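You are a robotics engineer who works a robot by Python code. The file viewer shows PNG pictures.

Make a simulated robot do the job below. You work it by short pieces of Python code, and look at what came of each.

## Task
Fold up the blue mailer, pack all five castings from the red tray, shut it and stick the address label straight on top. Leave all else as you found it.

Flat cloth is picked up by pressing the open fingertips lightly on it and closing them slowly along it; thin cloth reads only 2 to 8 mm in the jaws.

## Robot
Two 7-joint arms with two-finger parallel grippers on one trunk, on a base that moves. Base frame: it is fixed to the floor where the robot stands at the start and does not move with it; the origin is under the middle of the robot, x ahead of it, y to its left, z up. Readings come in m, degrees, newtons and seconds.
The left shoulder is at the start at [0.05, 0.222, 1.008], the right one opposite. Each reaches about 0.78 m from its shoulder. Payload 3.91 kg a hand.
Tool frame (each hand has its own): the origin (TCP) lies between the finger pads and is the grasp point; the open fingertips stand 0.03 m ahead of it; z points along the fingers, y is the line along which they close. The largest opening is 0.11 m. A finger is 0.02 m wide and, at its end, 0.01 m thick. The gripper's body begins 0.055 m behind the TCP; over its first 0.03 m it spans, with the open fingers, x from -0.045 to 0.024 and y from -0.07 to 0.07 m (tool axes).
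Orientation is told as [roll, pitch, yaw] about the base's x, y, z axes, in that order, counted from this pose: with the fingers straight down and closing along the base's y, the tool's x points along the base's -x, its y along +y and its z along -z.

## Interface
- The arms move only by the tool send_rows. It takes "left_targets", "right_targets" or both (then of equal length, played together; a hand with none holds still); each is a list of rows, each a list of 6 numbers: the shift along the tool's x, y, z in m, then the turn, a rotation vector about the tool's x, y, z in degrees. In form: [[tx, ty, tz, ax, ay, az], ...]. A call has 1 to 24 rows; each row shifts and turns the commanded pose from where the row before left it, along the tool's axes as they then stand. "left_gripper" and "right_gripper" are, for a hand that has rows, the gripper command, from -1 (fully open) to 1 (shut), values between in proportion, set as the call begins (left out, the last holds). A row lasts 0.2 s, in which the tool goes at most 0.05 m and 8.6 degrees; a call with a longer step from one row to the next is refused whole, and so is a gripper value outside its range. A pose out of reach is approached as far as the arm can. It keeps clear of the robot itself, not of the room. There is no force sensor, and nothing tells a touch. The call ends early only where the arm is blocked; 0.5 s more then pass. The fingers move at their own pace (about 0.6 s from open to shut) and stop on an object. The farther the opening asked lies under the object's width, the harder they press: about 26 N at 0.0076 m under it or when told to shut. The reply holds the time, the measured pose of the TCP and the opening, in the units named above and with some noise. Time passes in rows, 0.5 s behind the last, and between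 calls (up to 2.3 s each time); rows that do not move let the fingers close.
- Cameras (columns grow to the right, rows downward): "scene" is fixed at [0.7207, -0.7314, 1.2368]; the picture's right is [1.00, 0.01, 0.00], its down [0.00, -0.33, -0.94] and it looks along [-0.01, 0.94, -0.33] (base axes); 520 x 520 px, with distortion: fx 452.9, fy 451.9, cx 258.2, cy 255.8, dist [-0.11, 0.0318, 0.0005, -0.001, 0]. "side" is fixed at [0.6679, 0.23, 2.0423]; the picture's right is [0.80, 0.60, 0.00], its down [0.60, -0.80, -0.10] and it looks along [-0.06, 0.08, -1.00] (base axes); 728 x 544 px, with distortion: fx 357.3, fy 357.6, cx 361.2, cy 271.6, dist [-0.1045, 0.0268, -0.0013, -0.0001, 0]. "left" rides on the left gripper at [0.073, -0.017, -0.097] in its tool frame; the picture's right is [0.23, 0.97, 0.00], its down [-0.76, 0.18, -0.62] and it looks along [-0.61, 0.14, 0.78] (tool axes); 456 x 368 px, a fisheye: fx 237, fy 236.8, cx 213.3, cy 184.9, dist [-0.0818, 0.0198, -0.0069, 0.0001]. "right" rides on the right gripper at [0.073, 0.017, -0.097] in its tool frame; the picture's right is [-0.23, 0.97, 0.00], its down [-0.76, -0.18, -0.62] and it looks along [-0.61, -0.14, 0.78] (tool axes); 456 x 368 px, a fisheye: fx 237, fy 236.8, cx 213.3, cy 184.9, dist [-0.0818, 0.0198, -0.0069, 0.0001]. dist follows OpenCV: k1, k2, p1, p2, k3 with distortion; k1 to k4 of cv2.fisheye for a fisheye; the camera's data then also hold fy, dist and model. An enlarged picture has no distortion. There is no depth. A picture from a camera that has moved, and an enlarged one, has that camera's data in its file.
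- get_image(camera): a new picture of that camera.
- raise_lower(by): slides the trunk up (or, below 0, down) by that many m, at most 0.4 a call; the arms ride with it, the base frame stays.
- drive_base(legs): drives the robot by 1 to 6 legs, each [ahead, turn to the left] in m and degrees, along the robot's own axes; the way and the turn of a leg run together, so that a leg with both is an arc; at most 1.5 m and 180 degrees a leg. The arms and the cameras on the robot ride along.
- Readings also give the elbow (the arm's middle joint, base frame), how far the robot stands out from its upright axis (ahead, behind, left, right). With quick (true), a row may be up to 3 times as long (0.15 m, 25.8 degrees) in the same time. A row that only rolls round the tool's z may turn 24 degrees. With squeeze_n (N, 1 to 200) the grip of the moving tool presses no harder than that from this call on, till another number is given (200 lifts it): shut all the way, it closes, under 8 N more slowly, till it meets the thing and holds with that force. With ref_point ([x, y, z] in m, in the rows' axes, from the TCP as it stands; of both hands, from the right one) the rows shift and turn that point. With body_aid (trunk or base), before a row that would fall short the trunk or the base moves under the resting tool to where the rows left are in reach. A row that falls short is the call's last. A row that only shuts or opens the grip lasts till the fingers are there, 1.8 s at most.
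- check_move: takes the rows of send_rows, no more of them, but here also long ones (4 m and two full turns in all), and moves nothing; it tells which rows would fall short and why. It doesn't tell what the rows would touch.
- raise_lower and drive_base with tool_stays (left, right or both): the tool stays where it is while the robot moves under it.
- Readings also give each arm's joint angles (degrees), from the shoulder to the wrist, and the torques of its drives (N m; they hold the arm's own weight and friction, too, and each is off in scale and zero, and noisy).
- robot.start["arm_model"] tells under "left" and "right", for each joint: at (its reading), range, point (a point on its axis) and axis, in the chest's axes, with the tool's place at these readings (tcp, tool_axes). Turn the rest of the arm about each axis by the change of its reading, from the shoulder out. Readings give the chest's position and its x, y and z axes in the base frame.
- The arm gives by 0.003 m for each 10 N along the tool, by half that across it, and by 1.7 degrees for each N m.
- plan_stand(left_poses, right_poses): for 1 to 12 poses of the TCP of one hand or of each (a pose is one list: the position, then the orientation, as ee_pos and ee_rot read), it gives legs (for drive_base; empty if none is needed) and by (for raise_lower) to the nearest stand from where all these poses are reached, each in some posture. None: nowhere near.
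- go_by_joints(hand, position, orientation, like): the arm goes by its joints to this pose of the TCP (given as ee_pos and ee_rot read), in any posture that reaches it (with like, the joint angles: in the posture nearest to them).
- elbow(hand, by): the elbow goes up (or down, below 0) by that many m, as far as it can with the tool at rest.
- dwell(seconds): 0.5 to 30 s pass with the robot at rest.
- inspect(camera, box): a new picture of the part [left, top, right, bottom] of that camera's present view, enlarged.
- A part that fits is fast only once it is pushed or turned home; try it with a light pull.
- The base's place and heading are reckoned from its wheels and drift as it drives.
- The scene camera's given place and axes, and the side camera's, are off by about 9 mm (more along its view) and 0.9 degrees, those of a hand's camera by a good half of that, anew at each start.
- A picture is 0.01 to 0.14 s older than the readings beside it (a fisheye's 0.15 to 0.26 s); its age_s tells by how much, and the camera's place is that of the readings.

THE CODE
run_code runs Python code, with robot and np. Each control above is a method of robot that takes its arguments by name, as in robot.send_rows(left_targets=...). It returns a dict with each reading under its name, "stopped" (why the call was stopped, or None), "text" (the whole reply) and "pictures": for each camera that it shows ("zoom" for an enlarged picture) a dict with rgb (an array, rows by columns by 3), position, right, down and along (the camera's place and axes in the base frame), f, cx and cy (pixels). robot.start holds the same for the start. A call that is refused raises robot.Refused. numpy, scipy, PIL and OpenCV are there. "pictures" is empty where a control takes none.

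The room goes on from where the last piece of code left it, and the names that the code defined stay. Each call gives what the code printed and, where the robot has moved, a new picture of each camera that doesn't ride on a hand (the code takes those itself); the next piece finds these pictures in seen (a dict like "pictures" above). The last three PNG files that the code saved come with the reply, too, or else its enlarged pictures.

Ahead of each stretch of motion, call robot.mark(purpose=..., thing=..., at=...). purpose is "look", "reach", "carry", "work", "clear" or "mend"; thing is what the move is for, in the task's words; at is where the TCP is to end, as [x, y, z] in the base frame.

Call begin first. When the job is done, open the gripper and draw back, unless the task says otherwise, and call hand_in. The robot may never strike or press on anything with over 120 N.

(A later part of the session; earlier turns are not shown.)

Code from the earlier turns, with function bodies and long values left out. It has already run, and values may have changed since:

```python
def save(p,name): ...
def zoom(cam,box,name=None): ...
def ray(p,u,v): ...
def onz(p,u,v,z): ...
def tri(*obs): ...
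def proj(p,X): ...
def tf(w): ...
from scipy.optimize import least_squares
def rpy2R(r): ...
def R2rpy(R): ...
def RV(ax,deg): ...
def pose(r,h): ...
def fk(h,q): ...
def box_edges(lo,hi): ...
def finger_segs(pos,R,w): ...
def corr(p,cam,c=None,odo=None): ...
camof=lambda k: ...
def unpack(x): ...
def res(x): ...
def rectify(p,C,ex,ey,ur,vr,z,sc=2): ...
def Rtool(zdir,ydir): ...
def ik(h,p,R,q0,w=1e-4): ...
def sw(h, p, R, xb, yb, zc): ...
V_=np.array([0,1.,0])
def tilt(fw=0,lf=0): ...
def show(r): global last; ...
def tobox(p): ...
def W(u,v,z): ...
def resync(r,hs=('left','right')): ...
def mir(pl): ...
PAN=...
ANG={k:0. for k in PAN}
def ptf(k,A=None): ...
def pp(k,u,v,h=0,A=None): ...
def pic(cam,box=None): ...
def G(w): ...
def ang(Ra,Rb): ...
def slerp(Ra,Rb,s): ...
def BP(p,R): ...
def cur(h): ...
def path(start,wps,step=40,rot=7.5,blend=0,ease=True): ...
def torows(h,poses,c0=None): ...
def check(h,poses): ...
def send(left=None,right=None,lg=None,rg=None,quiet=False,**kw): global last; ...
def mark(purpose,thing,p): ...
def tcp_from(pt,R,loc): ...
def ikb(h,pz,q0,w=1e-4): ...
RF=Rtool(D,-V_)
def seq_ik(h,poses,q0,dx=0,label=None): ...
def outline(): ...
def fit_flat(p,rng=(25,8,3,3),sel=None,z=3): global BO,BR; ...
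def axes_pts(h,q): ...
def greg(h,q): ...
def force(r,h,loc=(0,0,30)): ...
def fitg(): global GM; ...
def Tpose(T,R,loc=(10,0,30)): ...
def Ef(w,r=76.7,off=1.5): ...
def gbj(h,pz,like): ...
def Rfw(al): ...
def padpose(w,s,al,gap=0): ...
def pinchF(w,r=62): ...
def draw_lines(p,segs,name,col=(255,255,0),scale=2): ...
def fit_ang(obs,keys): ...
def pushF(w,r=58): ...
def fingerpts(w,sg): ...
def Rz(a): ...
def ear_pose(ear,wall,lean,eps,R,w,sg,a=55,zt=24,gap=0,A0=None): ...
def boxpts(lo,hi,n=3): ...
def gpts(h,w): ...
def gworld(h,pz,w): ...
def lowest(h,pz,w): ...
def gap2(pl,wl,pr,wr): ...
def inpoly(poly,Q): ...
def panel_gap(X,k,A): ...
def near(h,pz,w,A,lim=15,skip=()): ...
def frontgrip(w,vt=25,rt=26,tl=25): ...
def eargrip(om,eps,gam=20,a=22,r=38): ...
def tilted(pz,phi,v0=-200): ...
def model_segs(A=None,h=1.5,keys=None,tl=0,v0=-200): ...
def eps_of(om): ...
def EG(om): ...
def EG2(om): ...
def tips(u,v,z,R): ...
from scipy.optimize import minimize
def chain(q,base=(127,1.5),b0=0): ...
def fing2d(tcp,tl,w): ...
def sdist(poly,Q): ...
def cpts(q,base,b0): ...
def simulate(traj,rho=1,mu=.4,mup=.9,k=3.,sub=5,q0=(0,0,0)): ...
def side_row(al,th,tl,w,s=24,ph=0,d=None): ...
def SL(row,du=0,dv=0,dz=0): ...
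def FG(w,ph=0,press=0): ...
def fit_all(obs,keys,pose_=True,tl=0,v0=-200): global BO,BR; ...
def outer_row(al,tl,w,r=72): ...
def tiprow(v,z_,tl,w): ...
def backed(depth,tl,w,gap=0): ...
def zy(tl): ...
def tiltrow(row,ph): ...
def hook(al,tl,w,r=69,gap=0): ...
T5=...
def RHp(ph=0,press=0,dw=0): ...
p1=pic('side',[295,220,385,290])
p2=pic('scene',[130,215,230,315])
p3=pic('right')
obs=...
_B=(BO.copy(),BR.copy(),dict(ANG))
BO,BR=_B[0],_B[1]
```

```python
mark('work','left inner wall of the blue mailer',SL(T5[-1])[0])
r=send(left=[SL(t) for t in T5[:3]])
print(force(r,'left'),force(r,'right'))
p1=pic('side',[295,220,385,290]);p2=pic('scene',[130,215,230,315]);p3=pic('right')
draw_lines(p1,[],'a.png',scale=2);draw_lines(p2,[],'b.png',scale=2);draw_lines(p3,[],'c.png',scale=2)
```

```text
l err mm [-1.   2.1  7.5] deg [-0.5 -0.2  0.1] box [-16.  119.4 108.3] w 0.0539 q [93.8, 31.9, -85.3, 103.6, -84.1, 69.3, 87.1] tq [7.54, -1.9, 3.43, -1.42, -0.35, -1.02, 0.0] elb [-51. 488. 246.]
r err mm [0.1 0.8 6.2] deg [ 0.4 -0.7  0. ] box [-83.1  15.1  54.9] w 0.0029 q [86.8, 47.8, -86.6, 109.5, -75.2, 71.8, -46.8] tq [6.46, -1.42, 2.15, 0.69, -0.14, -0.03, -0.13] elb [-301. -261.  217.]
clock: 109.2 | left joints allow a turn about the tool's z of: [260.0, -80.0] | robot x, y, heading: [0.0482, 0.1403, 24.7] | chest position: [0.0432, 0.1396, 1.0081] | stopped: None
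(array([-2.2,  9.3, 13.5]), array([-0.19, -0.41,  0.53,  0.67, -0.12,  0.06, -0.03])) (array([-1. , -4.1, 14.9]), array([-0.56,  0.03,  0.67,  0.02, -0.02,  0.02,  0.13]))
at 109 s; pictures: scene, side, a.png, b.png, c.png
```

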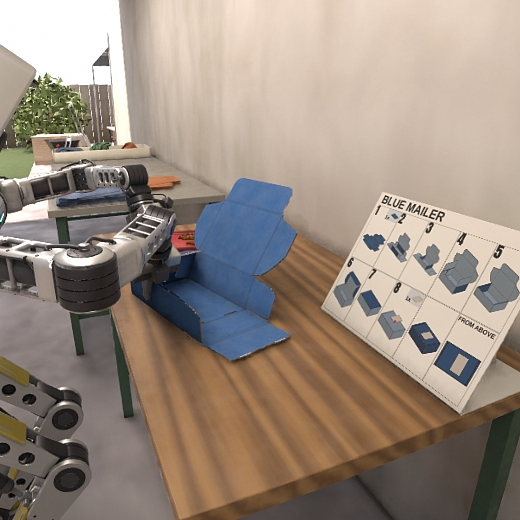

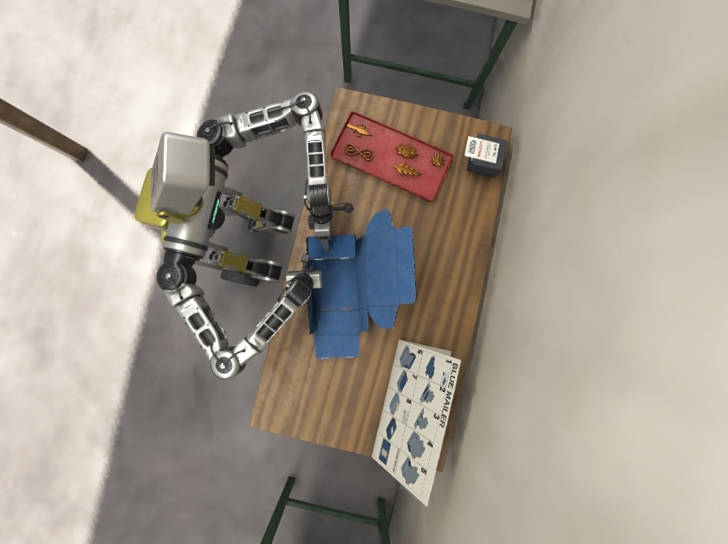

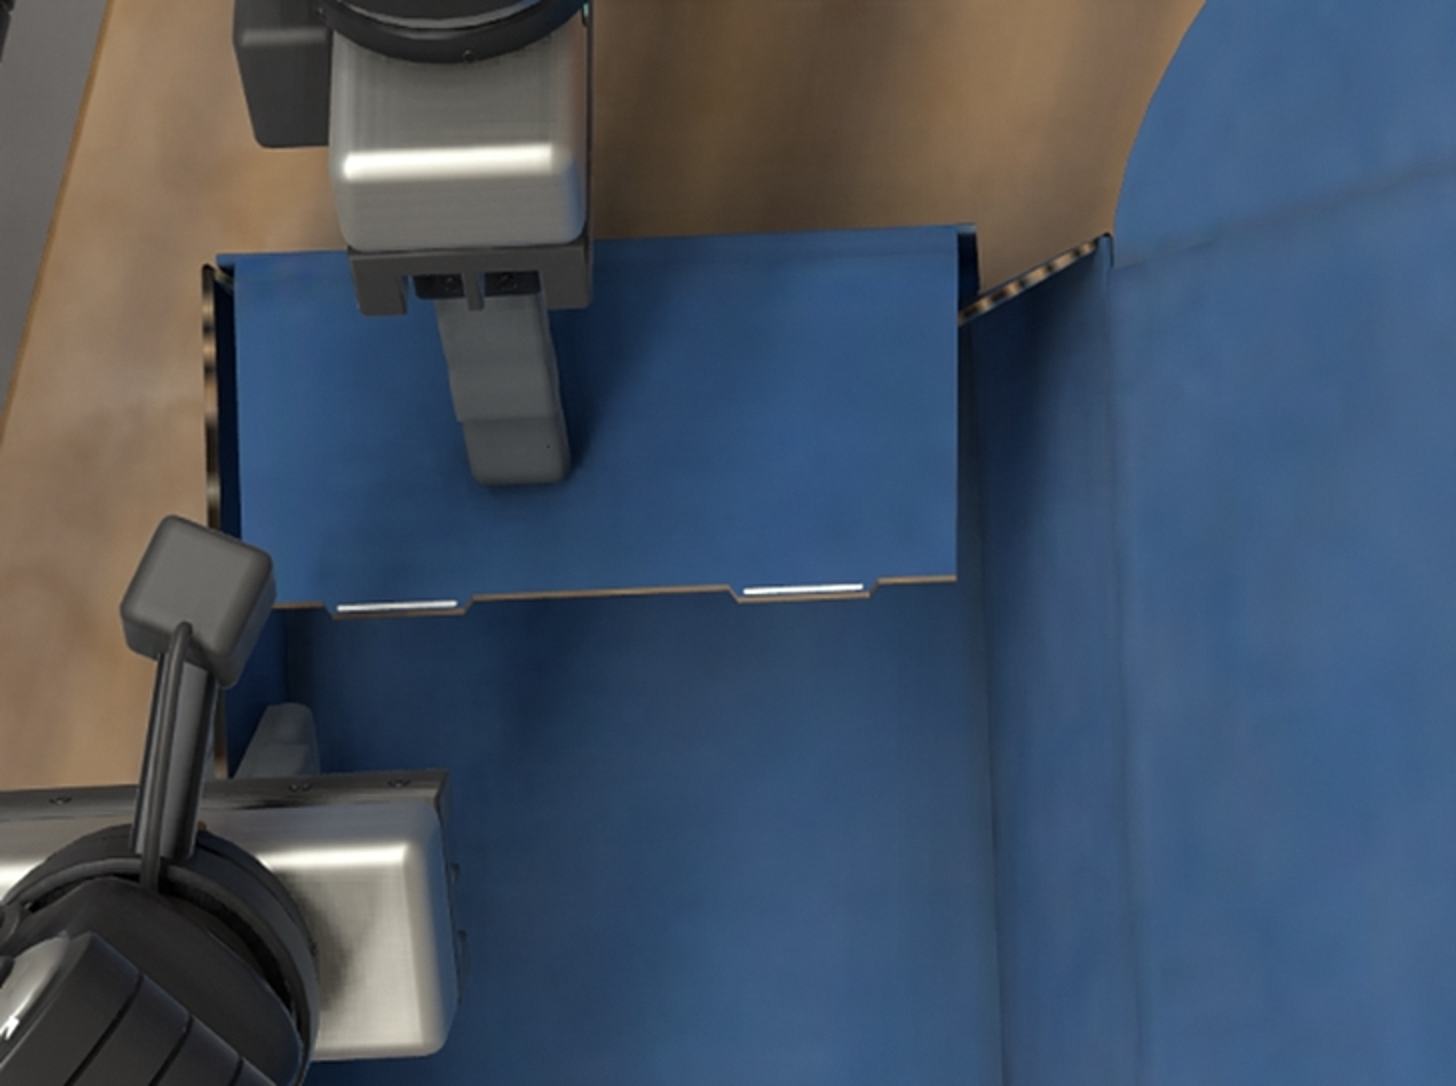

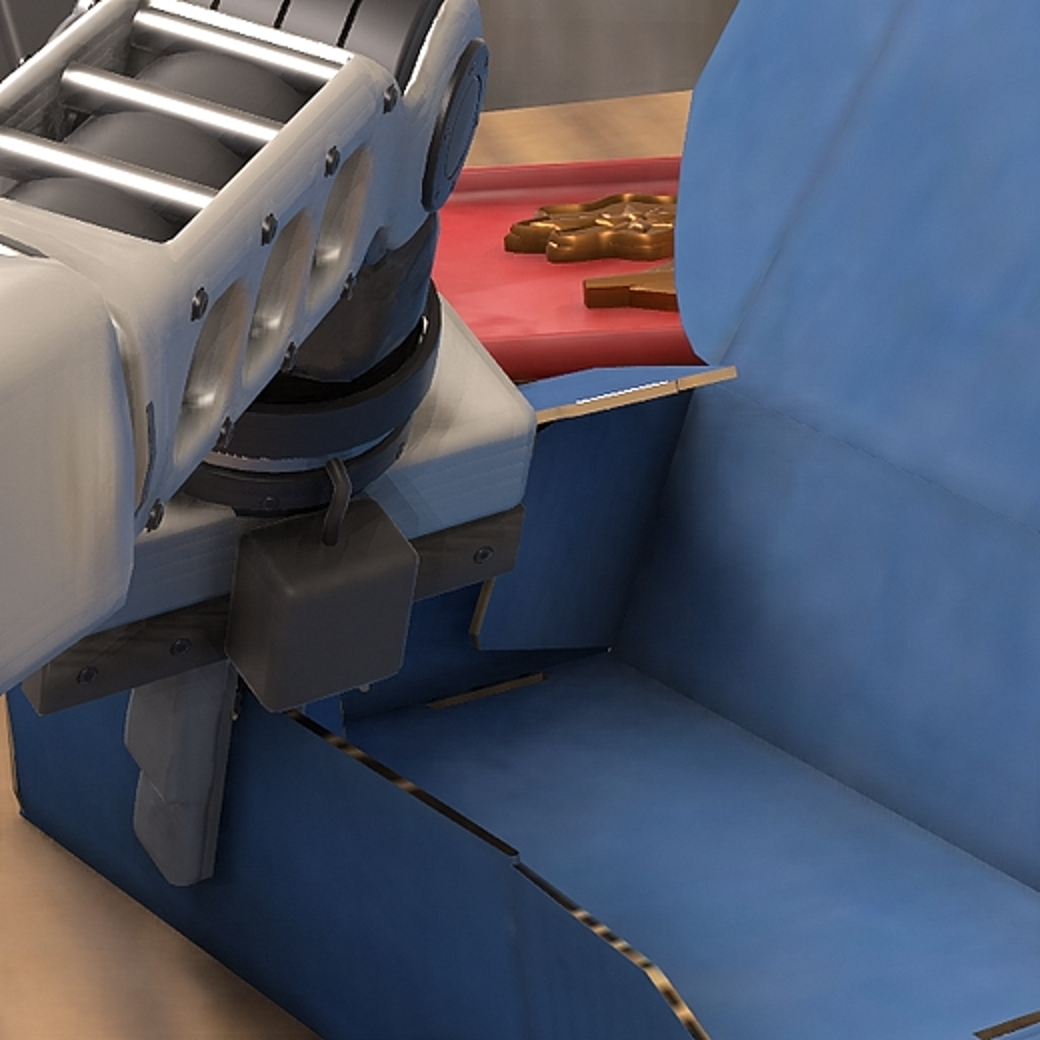

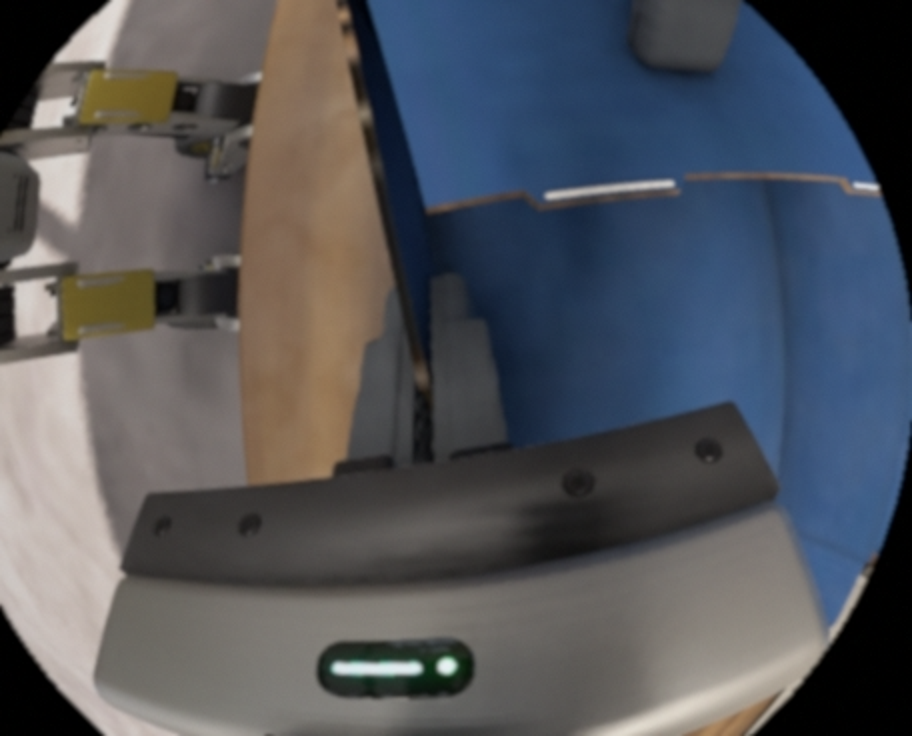

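```python
obs=[(p1,'outL',82.3,206.3,-1.5,975/2,225/2),(p1,'outL',-82.3,206.3,-1.5,218/2,255/2),
(p1,'inL',75.5,288,-1.5,956/2,575/2),(p2,'inL',75.5,288,-1.5,736/2,366/2),(p1,'inL',-30.5,291,-1.5,466/2,608/2),
(p2,'ebL',86.5,201.5,0,474/2,642/2),(p2,'ebL',85,124,0,608/2,648/2),(p1,'ebL',157,124,0,1107/2,238/2),
(p1,'front',-158,125,0,208/2,268/2),(p2,'front',-158,-125,0,517/2,857/2),(p2,'efL',-86.5,201.5,1.5,345/2,737/2)]
fit_all(obs,['outL','topL','inL','back','ebL','front','efL'],pose_=False)
BO,BR=_B[0],_B[1]
for k,u,v in [('ebL',153.3,178),('ebL',157,202),('ebL',142,202),('efL',-153.3,178),('efL',-157,202),('outL',82,206.3),('topL',79,212.3),('inL',75,288)]: print(k,u,v,np.round(pp(k,u,v,0),1))
draw_lines(p1,model_segs(ANG),'a.png',scale=2);draw_lines(p2,model_segs(ANG),'b.png',scale=2)
p4=pic('side',[300,230,324,248]);draw_lines(p4,[],'c.png',scale=1)
```

```text
shift [ 0.  0. -0.] {'outL': 89.7, 'topL': 38.1, 'inL': 41.6, 'back': 67.1, 'ebL': 119.1, 'front': 87.6, 'efL': 106.3} res mm [-0.9 -0.1 -1.   0.3 -0.7  0.  -1.   0.3 -2.6  0.4  0.3 -0.8  2.7 -2.  -1.1  2.6 -0.5  2.   1.  -0.2  1.  -0.5]
ebL 153.3 178 [65.8 97.7 86.2]
ebL 157 202 [47.9 86.  97.7]
ebL 142 202 [42.1 86.  83.9]
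efL -153.3 178 [-32.5 108.8  75.6]
efL -157 202 [ -9.7 102.1  80.3]
outL 82 206.3 [ 82.  127.4  80.8]
topL 79 212.3 [ 79.  123.7  85.5]
inL 75 288 [75.  49.3 99.5]
at 110 s; pictures: a.png, b.png, c.png
```

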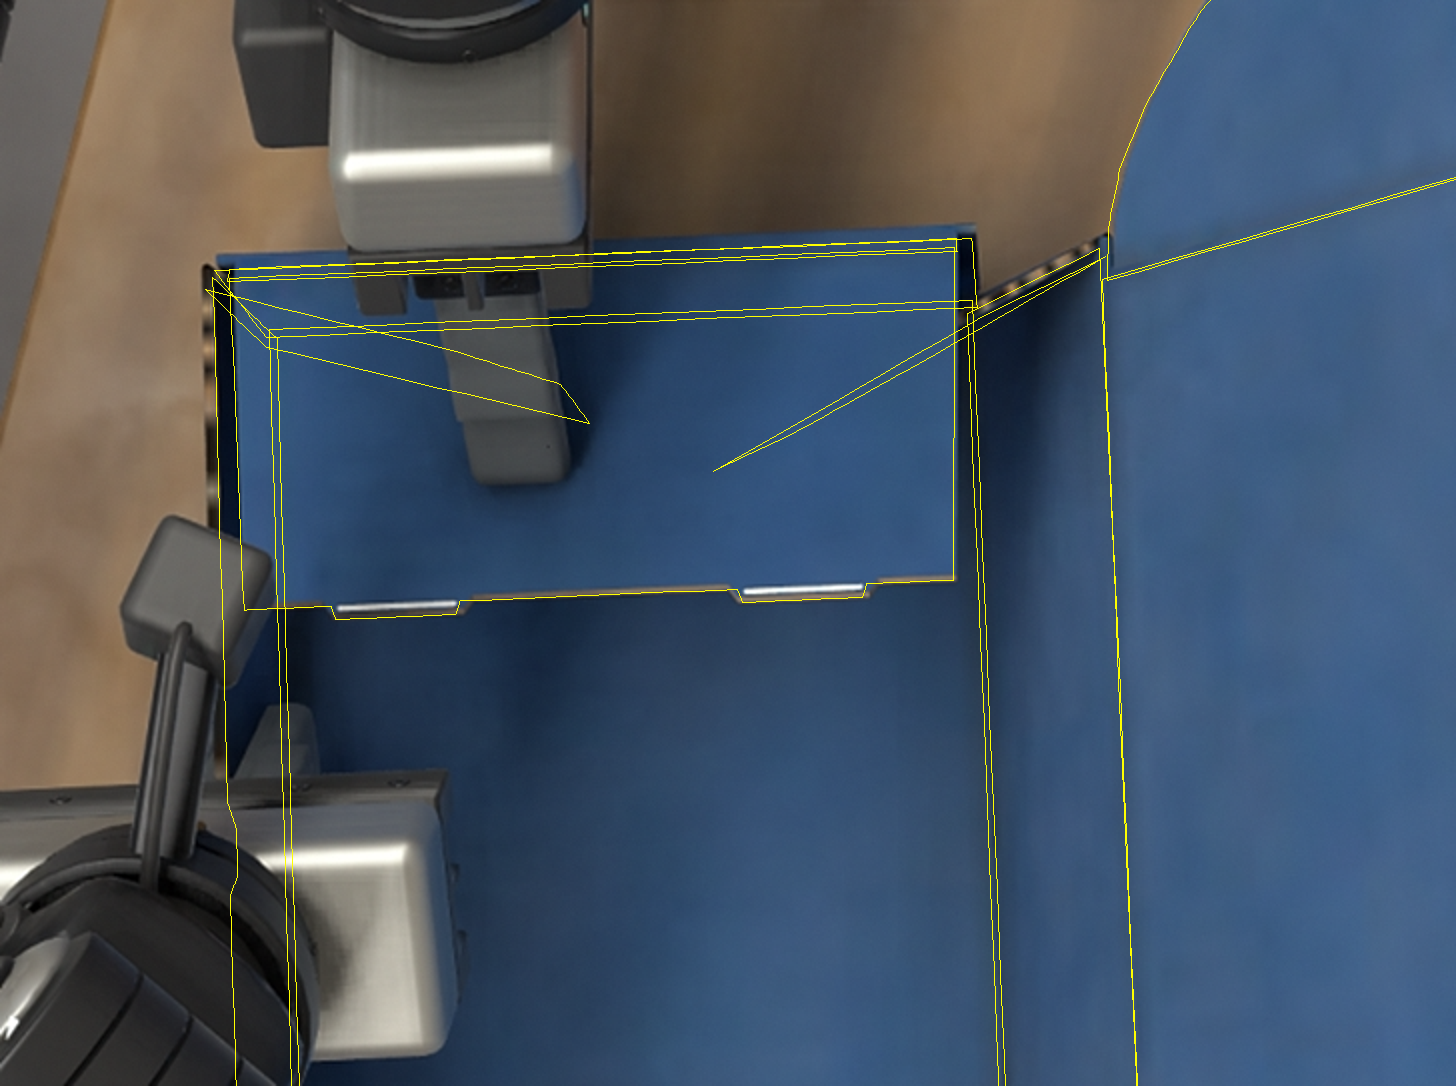

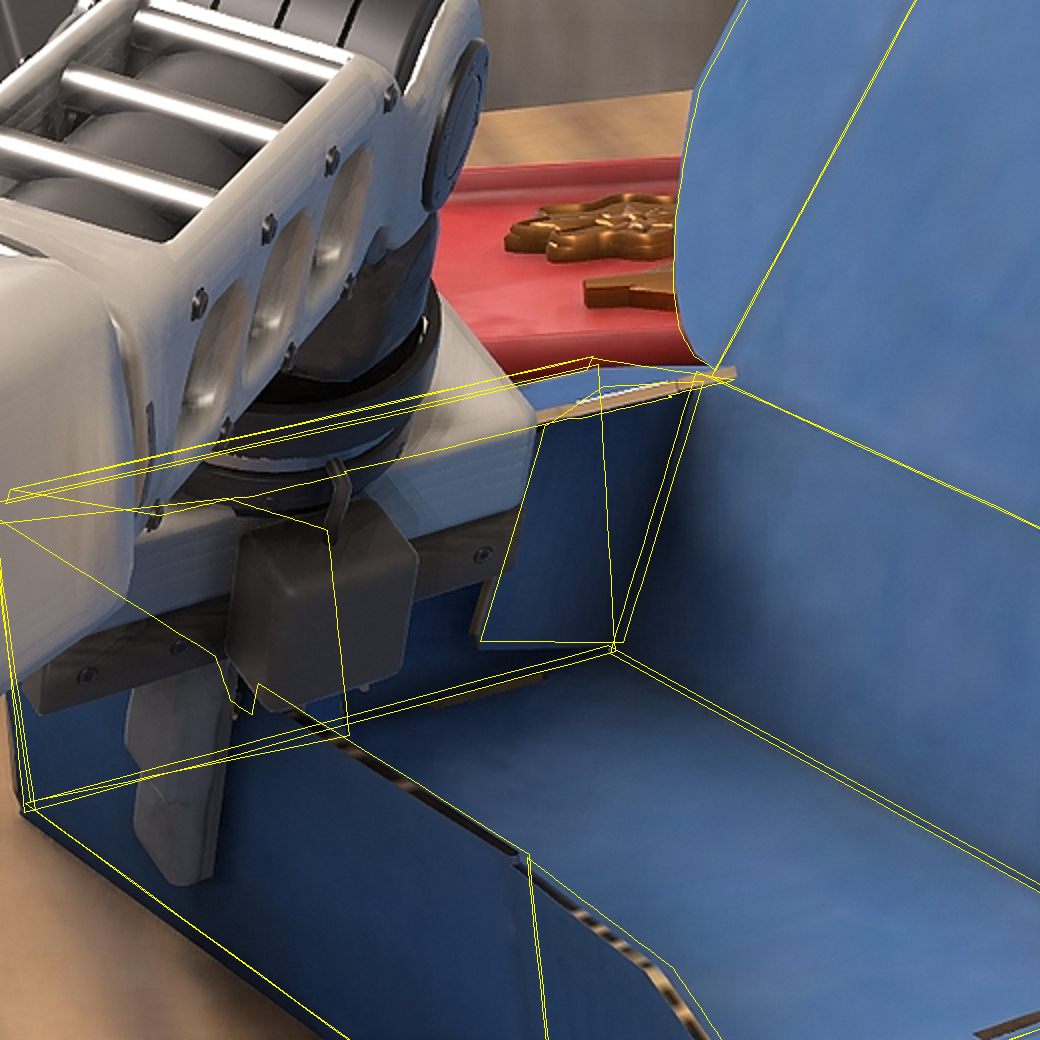

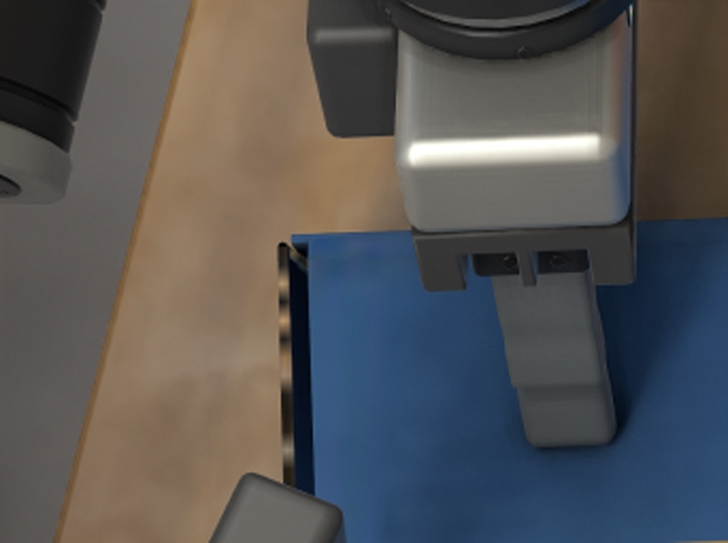

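```python
def fwd(pz,tau):
    Q=RV(V_,-tau);c=np.array([-82.8,0,0.]);return (Q@(np.array(pz[0])-c)+c,Q@pz[1])
LA=SL(T5[2],dz=7.5)
RA=RHp(0,0,6)
taus=[1,6,13,18,20]
Ls=[fwd((LA[0]+[0,0,e],LA[1]),t) for t,e in zip(taus,[0,1.5,2.5,2.5,2.5])]
Rs=[(fwd(RA,t)[0]-[0,0,6],fwd(RA,t)[1]) for t in taus]
check('left',Ls);check('right',Rs)
print([gap2(l,54,r,3) for l,r in zip(Ls,Rs)])
print(Ls[-1][0],Rs[-1][0])
```

```text
check left every row is in reach
check right every row is in reach
[26, 26, 27, 27, 27]
[-56.9846 117.3837 127.3068] [-101.8646   14.3021   45.2298]
at 110 s; pictures: scene, side
```

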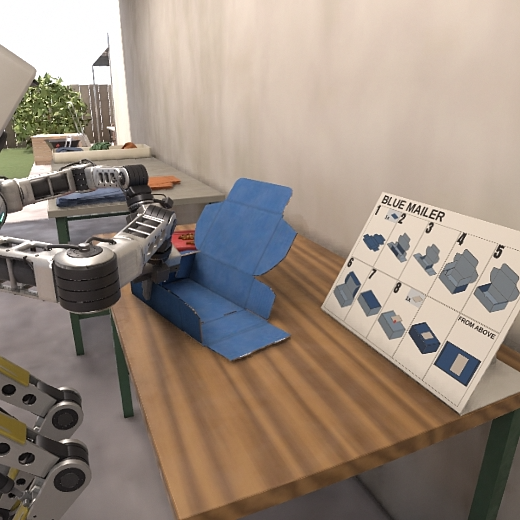

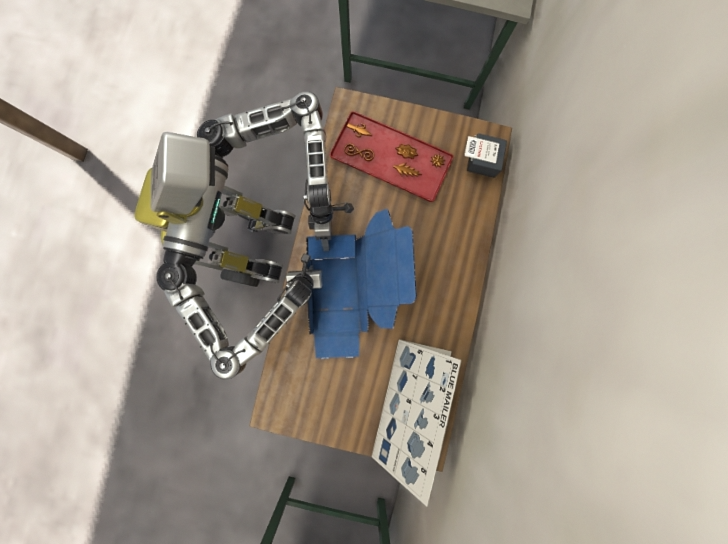

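```python
mark('mend','back wall and left ear of the blue mailer',Ls[-1][0])
r=send(left=Ls+[Ls[-1]]*2,right=Rs+[Rs[-1]]*2)
print(force(r,'left'),force(r,'right'))
p1=pic('side',[285,215,375,285]);p2=pic('scene',[100,150,280,330]);p3=pic('right')
draw_lines(p1,[],'a.png',scale=2);draw_lines(p2,[],'b.png',scale=2);draw_lines(p3,[],'c.png',scale=2)
```

```text
l err mm [ 1.6  1.4 -0.5] deg [ 0.1 -0.2  0.1] box [-55.4 118.8 126.8] w 0.055 q [101.9, 30.4, -89.6, 121.7, -104.4, 71.0, 106.4] tq [9.99, -0.31, 9.25, -2.74, -0.44, -1.51, 0.0] elb [-52. 481. 281.]
r err mm [0.1 1.4 5.4] deg [ 0.3 -0.8 -0.1] box [-101.8   15.7   50.6] w 0.0029 q [85.8, 58.9, -89.5, 127.7, -95.6, 55.3, -40.9] tq [4.59, -0.51, 1.03, 0.56, 0.51, 0.58, -0.17] elb [-355. -288.  213.]
clock: 111.2 | left joints allow a turn about the tool's z of: [280.0, -70.0] | right joints allow a turn about the tool's z of: [210.0, -130.0] | robot x, y, heading: [0.0483, 0.1403, 24.7] | chest position: [0.0442, 0.1404, 1.0084] | stopped: None
(array([ 1.3,  5.1, -1.4]), array([ 0.57, -0.84, -0.74,  1.45, -0.2 ,  0.08, -0.03])) (array([-0.2, -3.2, 14.3]), array([-0.48, -0.42,  0.81,  0.37, -0.08,  0.08,  0.2 ]))
at 111 s; pictures: scene, side, a.png, b.png, c.png
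```

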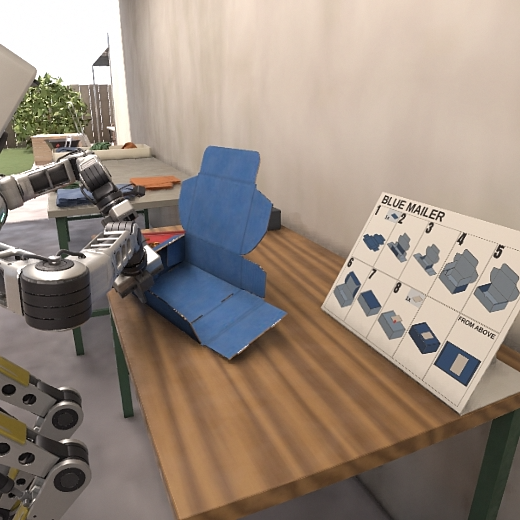

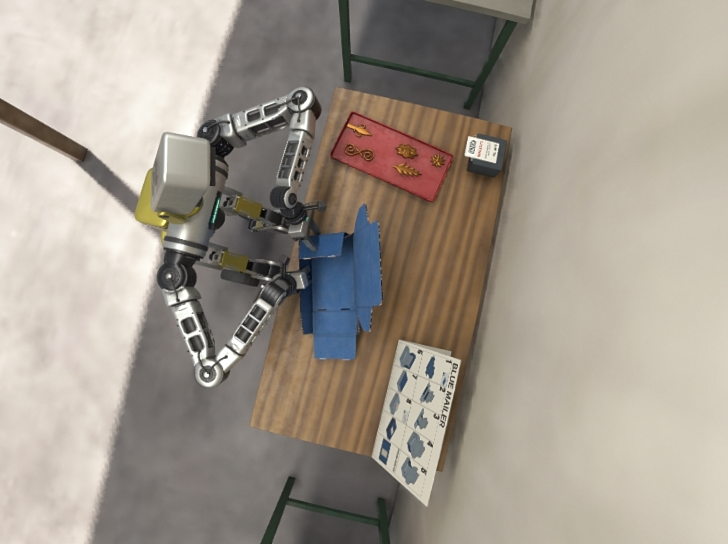

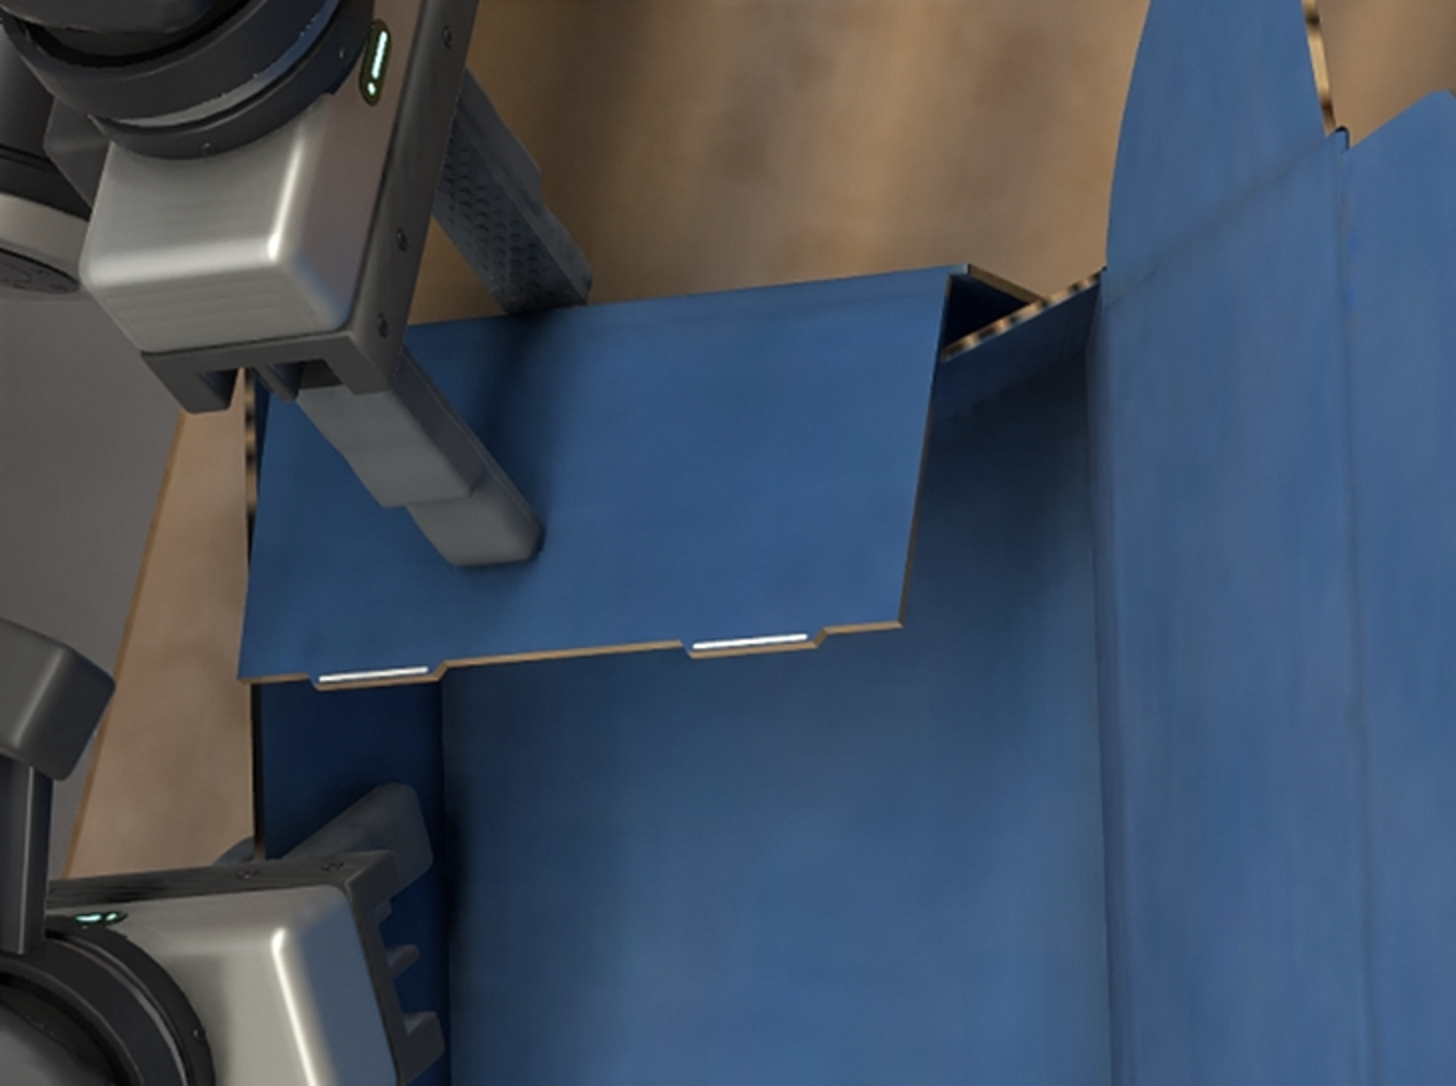

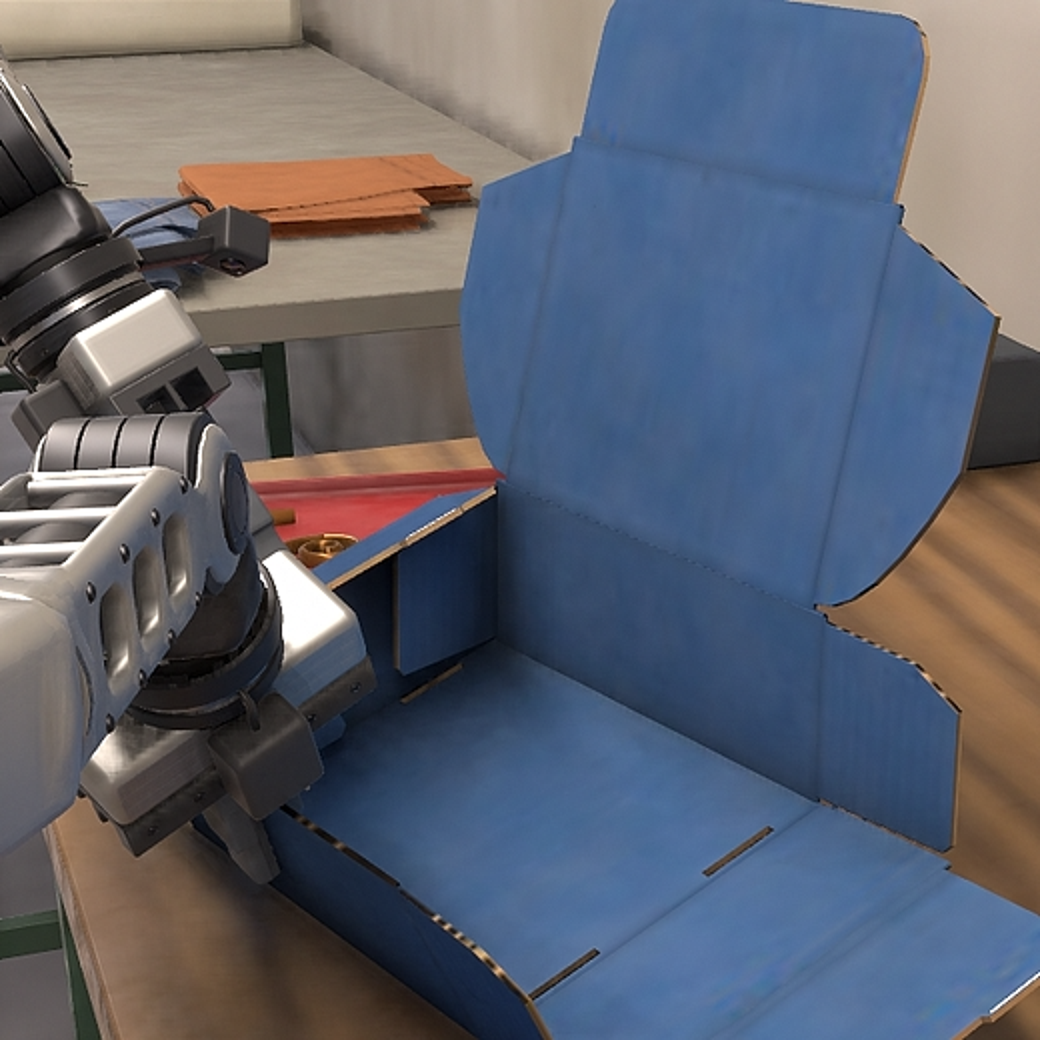

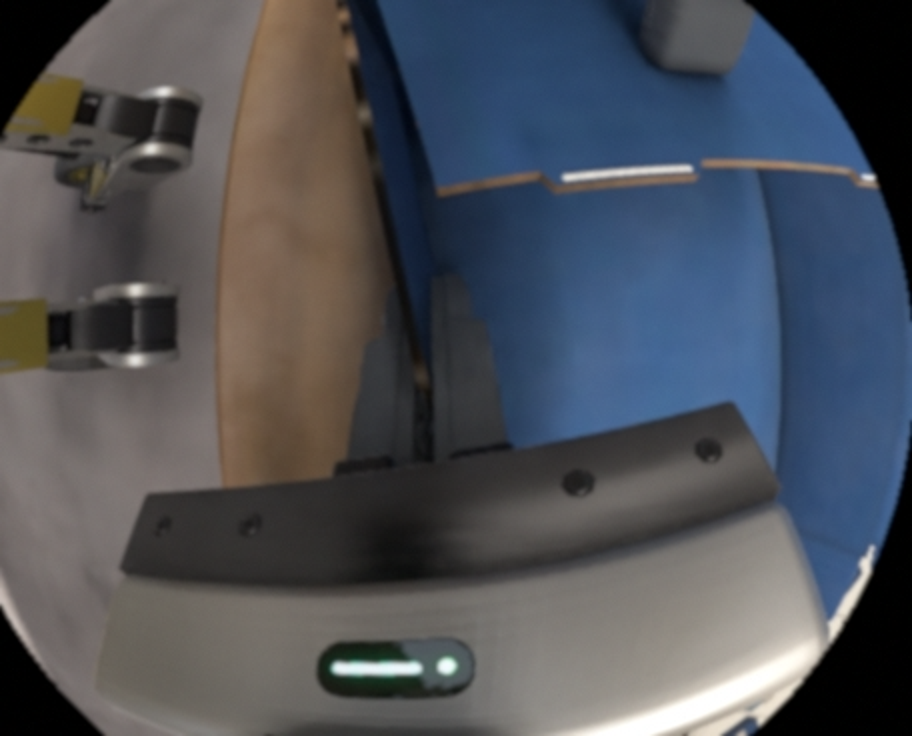

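```python
p1=pic('side',[285,215,375,285]);p2=pic('scene',[100,150,280,330])
draw_lines(p1,[],'a.png',scale=2);draw_lines(p2,[],'b.png',scale=2)
```

```text
at 111 s; pictures: a.png, b.png
```

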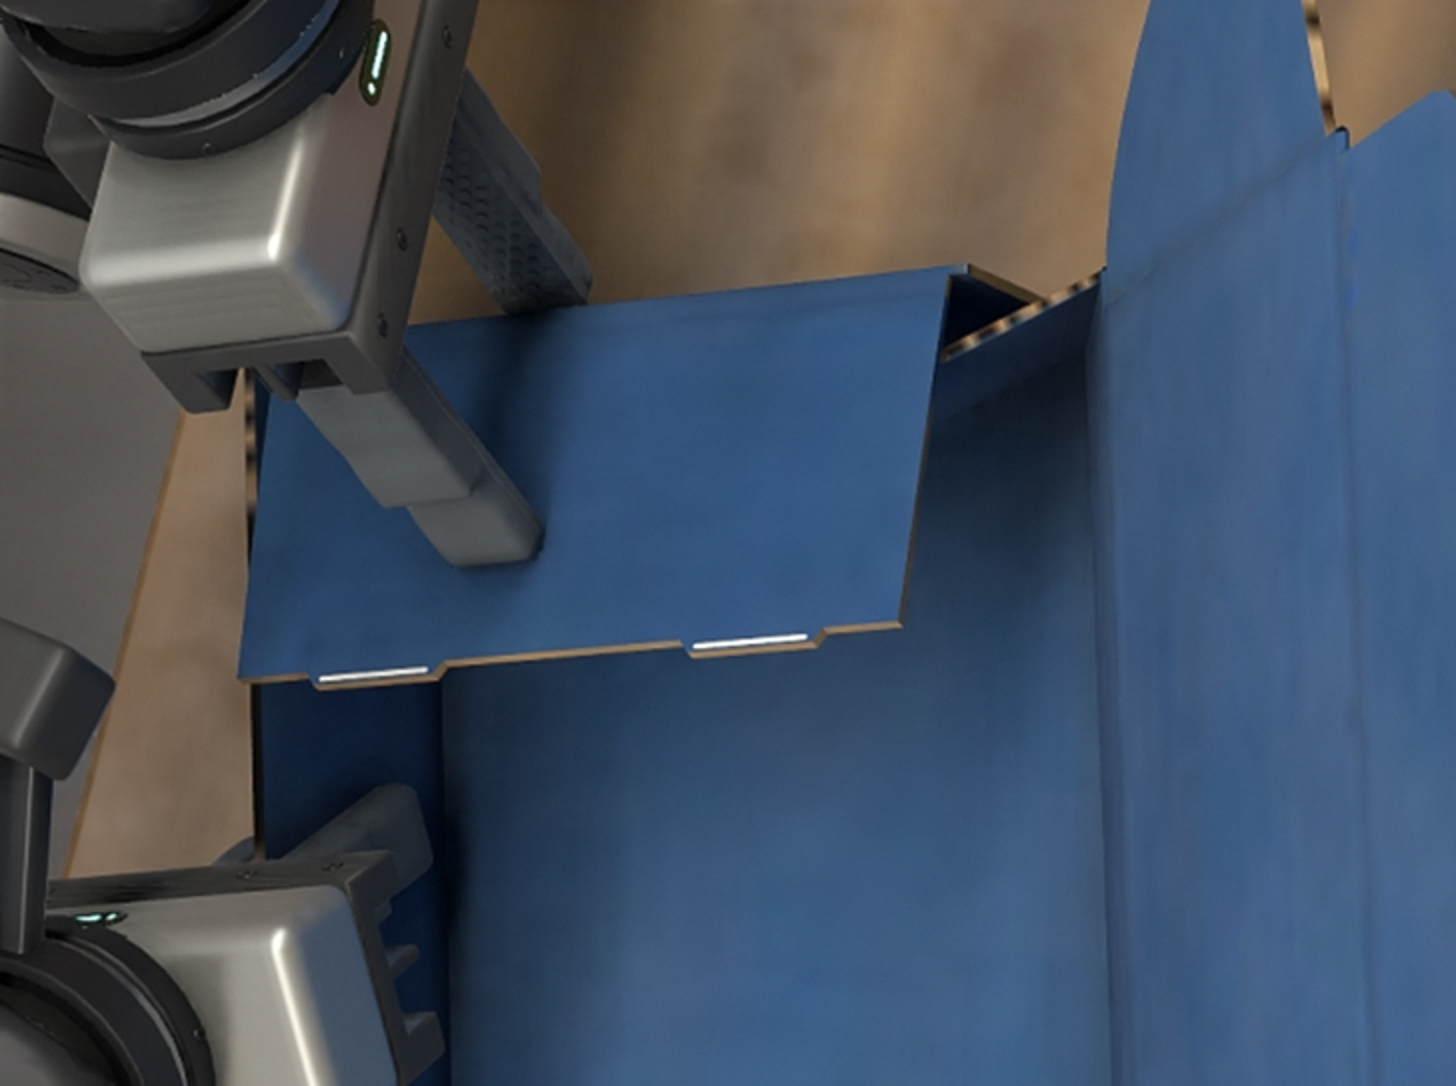

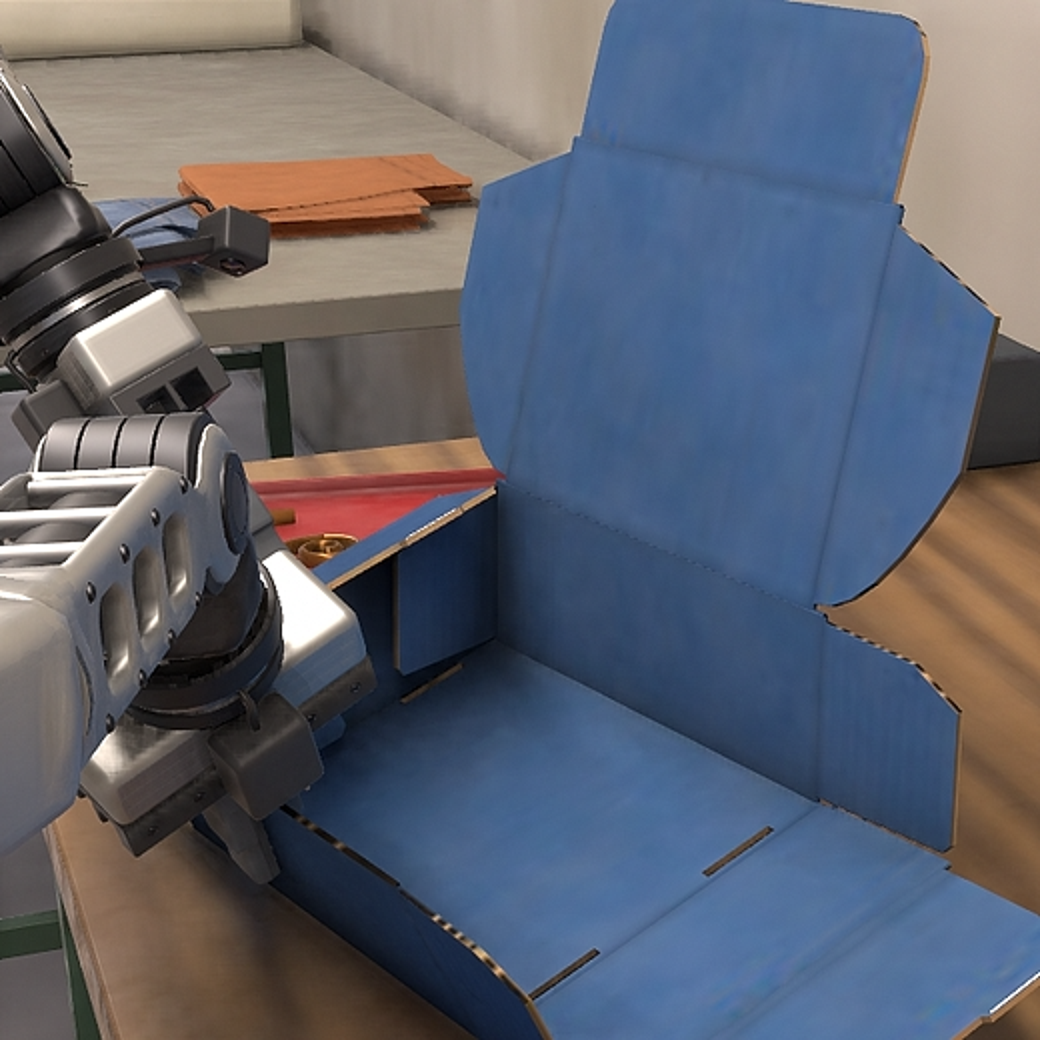

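```python
def fit_t(obs,keys,tau0=18,wpose=.05,apply=False):
    def f(x):
        A=dict(ANG);A.update(zip(keys,x[4:]));o=BO+BR@[x[0],x[1],0]/1000;R=BR@Rz(x[2]);res=[]
        for p,k,u,v,h,a,b in obs:
            X=o+R@fwd((pp(k,u,v,h,A),np.eye(3)),x[3])[0]/1000
            res+=list((proj(p,X)[0]-[a,b])/p['f']*np.linalg.norm(X-p['position'])*1000)
        return np.r_[res,x[:3]*wpose,(x[4:]-[ANG[k] for k in keys])*.02]
    s=least_squares(f,np.r_[0,0,0,tau0,[ANG[k] for k in keys]]);x=s.x
    ANG.update(zip(keys,map(float,x[4:])))
    print('shift,tau',np.round(x[:4],1),{k:round(ANG[k],1) for k in keys},'res mm',np.round(s.fun[:2*len(obs)],1));return x[:4]
def H(L): return [(p,k,u,v,h,a/2,b/2) for p,k,u,v,h,a,b in L]
obs=H([(p2,'base',81.3,124,1.5,498,640),(p2,'base',81.3,-125,1.5,818,800),(p2,'back',159,-124,0,828,615),(p2,'lid',317.5,117,0,575,138),(p2,'lid',317.5,-117,0,903,205),
(p2,'ebL',86.5,201.5,0,398,670),(p2,'inL',75.5,288,-1.5,497,483),(p1,'outL',82.3,206.3,-1.5,968,265),(p1,'inL',-75.5,288,-1.5,240,678),(p1,'inL',75.5,288,-1.5,901,622),(p1,'back',159,124,0,1104,270),(p1,'lid',317.5,117,0,1343,130),(p2,'front',-158,-125,0,400,886)])
x=fit_t(obs,['back','lid','ebL','outL','topL','inL','front'])
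for k,u,v in [('ebL',153.3,178),('ebL',157,202),('ebL',142,202),('outL',82,206.3),('topL',79,212.3),('inL',75,288)]: print(k,u,v,np.round(pp(k,u,v,0),1))
```

```text
shift,tau [ 1.3  1.7 -0.  18.3] {'back': 67.8, 'lid': -12.3, 'ebL': 115.2, 'outL': 91.1, 'topL': 43.1, 'inL': 29.0, 'front': 84.4} res mm [-0.4 -1.5  0.5 -0.2 -0.3 -0.2  0.2 -0.3  0.4  1.5 -0.1  0.5 -0.5  0.2 -0.   0.1 -0.2  0.4  0.4 -0.3  0.9  0.4 -0.7 -0.2 -0.3 -0.4]
ebL 153.3 178 [ 63.3 101.   86.6]
ebL 157 202 [44.6 90.8 98.3]
ebL 142 202 [38.9 90.8 84.4]
outL 82 206.3 [ 82.  125.5  80.8]
topL 79 212.3 [ 79.  121.3  85.1]
inL 75 288 [ 75.   48.9 107.1]
at 111 s; pictures: none, as the robot has not moved
```

```python
def earsim(mu,re,b0=63,st=(62.6,108.5),Hh=70,Ll=77,th0=33,th1=-60):
    kb=8.;ke=kb*re;q=np.array(st,float);out=[]
    def P(q):
        b,e=np.radians(q);return np.array([81.3+Hh*np.cos(b)-Ll*np.sin(e)*np.sin(b),124+Ll*np.cos(e),1.5+Hh*np.sin(b)+Ll*np.sin(e)*np.cos(b)])
    N=0
    for th in np.arange(th0,th1,-.5):
        t=np.radians(th);a=np.radians((90-th)*.5);hv=127-6*np.sin(a);hz=80.8+6*np.cos(a)
        n=np.array([0,np.sin(t),np.cos(t)]);d=np.array([0,-np.cos(t),np.sin(t)]);Hg=np.array([0,hv,hz])
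        loc=lambda q:np.array([P(q)[0],(P(q)-Hg)@d,(P(q)-Hg)@n+1.5])
        if not out: l0=loc(q)
        Nf=0
        for it in range(4):
            def E(x):
                l=loc(x);return .5*(kb*(x[0]-b0)**2+ke*(x[1]-79)**2)*np.pi/180+.5*20*max(l[2],0)**2+mu*N*np.sqrt(((l[:2]-l0[:2])**2).sum()+1e-4)+.5*20*max(x[0]-93,0)**2+.5*20*max(90-x[1],0)**2+mu*Nf*np.sqrt((1.3*(x[1]-q[1]))**2+1e-4)
            x=minimize(E,q,method='Nelder-Mead',options=dict(xatol=1e-3,fatol=1e-5)).x;N=.5*N+.5*20*max(loc(x)[2],0);Nf=20*max(x[0]-93,0)/1.3
        q=x;l0=loc(q);out.append((th,q[0],q[1],N))
        if N>60: break
    return np.array(out)
for mu in(.25,.4,.6,1.):
    for re in(.1,.3):
        o=earsim(mu,re);print(mu,re,[tuple(np.round(o[i],0).astype(int).tolist()) for i in list(range(20,len(o),26))+[len(o)-1]])
```

```text
0.25 0.1 [(23, 66, 109, 1), (10, 71, 117, 2), (-3, 80, 123, 4), (-16, 80, 90, 2), (-29, 80, 90, 2), (-42, 80, 90, 2), (-55, 80, 90, 2), (-60, 79, 90, 2)]
0.25 0.3 [(23, 68, 107, 2), (10, 74, 111, 3), (-3, 80, 94, 2), (-16, 80, 90, 2), (-29, 80, 90, 2), (-42, 80, 90, 2), (-55, 80, 90, 2), (-60, 79, 90, 2)]
0.4 0.1 [(23, 66, 110, 1), (10, 71, 117, 3), (-3, 80, 124, 6), (-16, 90, 124, 6), (-29, 80, 90, 2), (-42, 80, 90, 2), (-55, 80, 90, 2), (-60, 79, 90, 2)]
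0.4 0.3 [(23, 66, 109, 2), (10, 72, 114, 5), (-3, 80, 117, 6), (-16, 80, 90, 2), (-29, 80, 90, 2), (-42, 80, 90, 2), (-55, 80, 90, 2), (-60, 79, 90, 2)]
0.6 0.1 [(23, 65, 110, 2), (10, 71, 117, 5), (-3, 80, 124, 13), (-16, 91, 128, 14), (-22, 94, 128, 61)]
0.6 0.3 [(23, 65, 110, 4), (10, 71, 116, 9), (-3, 80, 122, 16), (-16, 90, 124, 12), (-27, 94, 121, 63)]
1.0 0.1 [(23, 64, 109, 31), (20, 64, 109, 63)]
1.0 0.3 [(23, 63, 108, 58), (22, 63, 108, 62)]
at 111 s; pictures: none, as the robot has not moved
```

```python
def about_tip(tilt,vz=(128.5,66),w=54):
    t=np.radians(tilt);z=np.array([-np.sin(t),-np.cos(t)]);y=np.array([np.cos(t),-np.sin(t)])
    c=np.array(vz)-30*z-w/2*y;return [c[0],c[1],tilt,w,0]
taus=[17,11,5,1,0,0]
rows=[about_tip(26,(128.5,72)),about_tip(26,(128.5,71.5)),about_tip(25,(128.5,70.5)),about_tip(21,(128.5,69)),about_tip(15,(128.5,67)),about_tip(12,(128.5,66))]
Ls=[fwd(SL(r_),t) for r_,t in zip(rows,taus)]
Rs=[(fwd(RA,t)[0]-[0,0,6],fwd(RA,t)[1]) for t in taus]
print([gap2(l,54,r,3) for l,r in zip(Ls,Rs)])
mark('work','left inner wall of the blue mailer',Ls[-1][0])
r=send(left=Ls,right=Rs)
print(force(r,'left'),force(r,'right'))
p1=pic('side',[295,220,385,290]);p2=pic('scene',[130,215,230,315]);p3=pic('right')
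draw_lines(p1,[],'a.png',scale=2);draw_lines(p2,[],'b.png',scale=2);draw_lines(p3,[],'c.png',scale=2)
```

```text
[27, 26, 24, 17, 12, 10]
l err mm [-3.3  0.7 14.3] deg [-1.4 -0.2 -0.5] box [-18.3 109.1 115.3] w 0.0535 q [99.1, 22.0, -88.4, 94.7, -80.7, 80.9, 87.8] tq [4.7, 0.73, -1.57, -3.95, -1.5, -0.51, 0.18] elb [-45. 439. 272.]
r err mm [-0.2 -1.1  6.7] deg [ 0.5 -1.2 -0.4] box [-83.4  13.2  55.4] w 0.0029 q [87.9, 48.1, -88.1, 109.8, -74.9, 70.6, -47.0] tq [6.54, -1.87, 2.1, 0.47, 0.44, -0.02, 0.09] elb [-302. -264.  223.]
clock: 112.8 | left joints allow a turn about the tool's z of: [260.0, -80.0] | right joints allow a turn about the tool's z of: [250.0, -120.0] | robot x, y, heading: [0.0482, 0.1403, 24.7] | chest position: [0.0435, 0.1399, 1.0094] | stopped: None
(array([-7.9,  6.5, 24.9]), array([-0.73, -0.61,  1.39,  1.68, -0.25,  0.11, -0.2 ])) (array([ 0.6, -5.2, 13.6]), array([-0.57, -0.04,  0.99,  0.94, -0.12,  0.03, -0.09]))
at 113 s; pictures: scene, side, a.png, b.png, c.png
```

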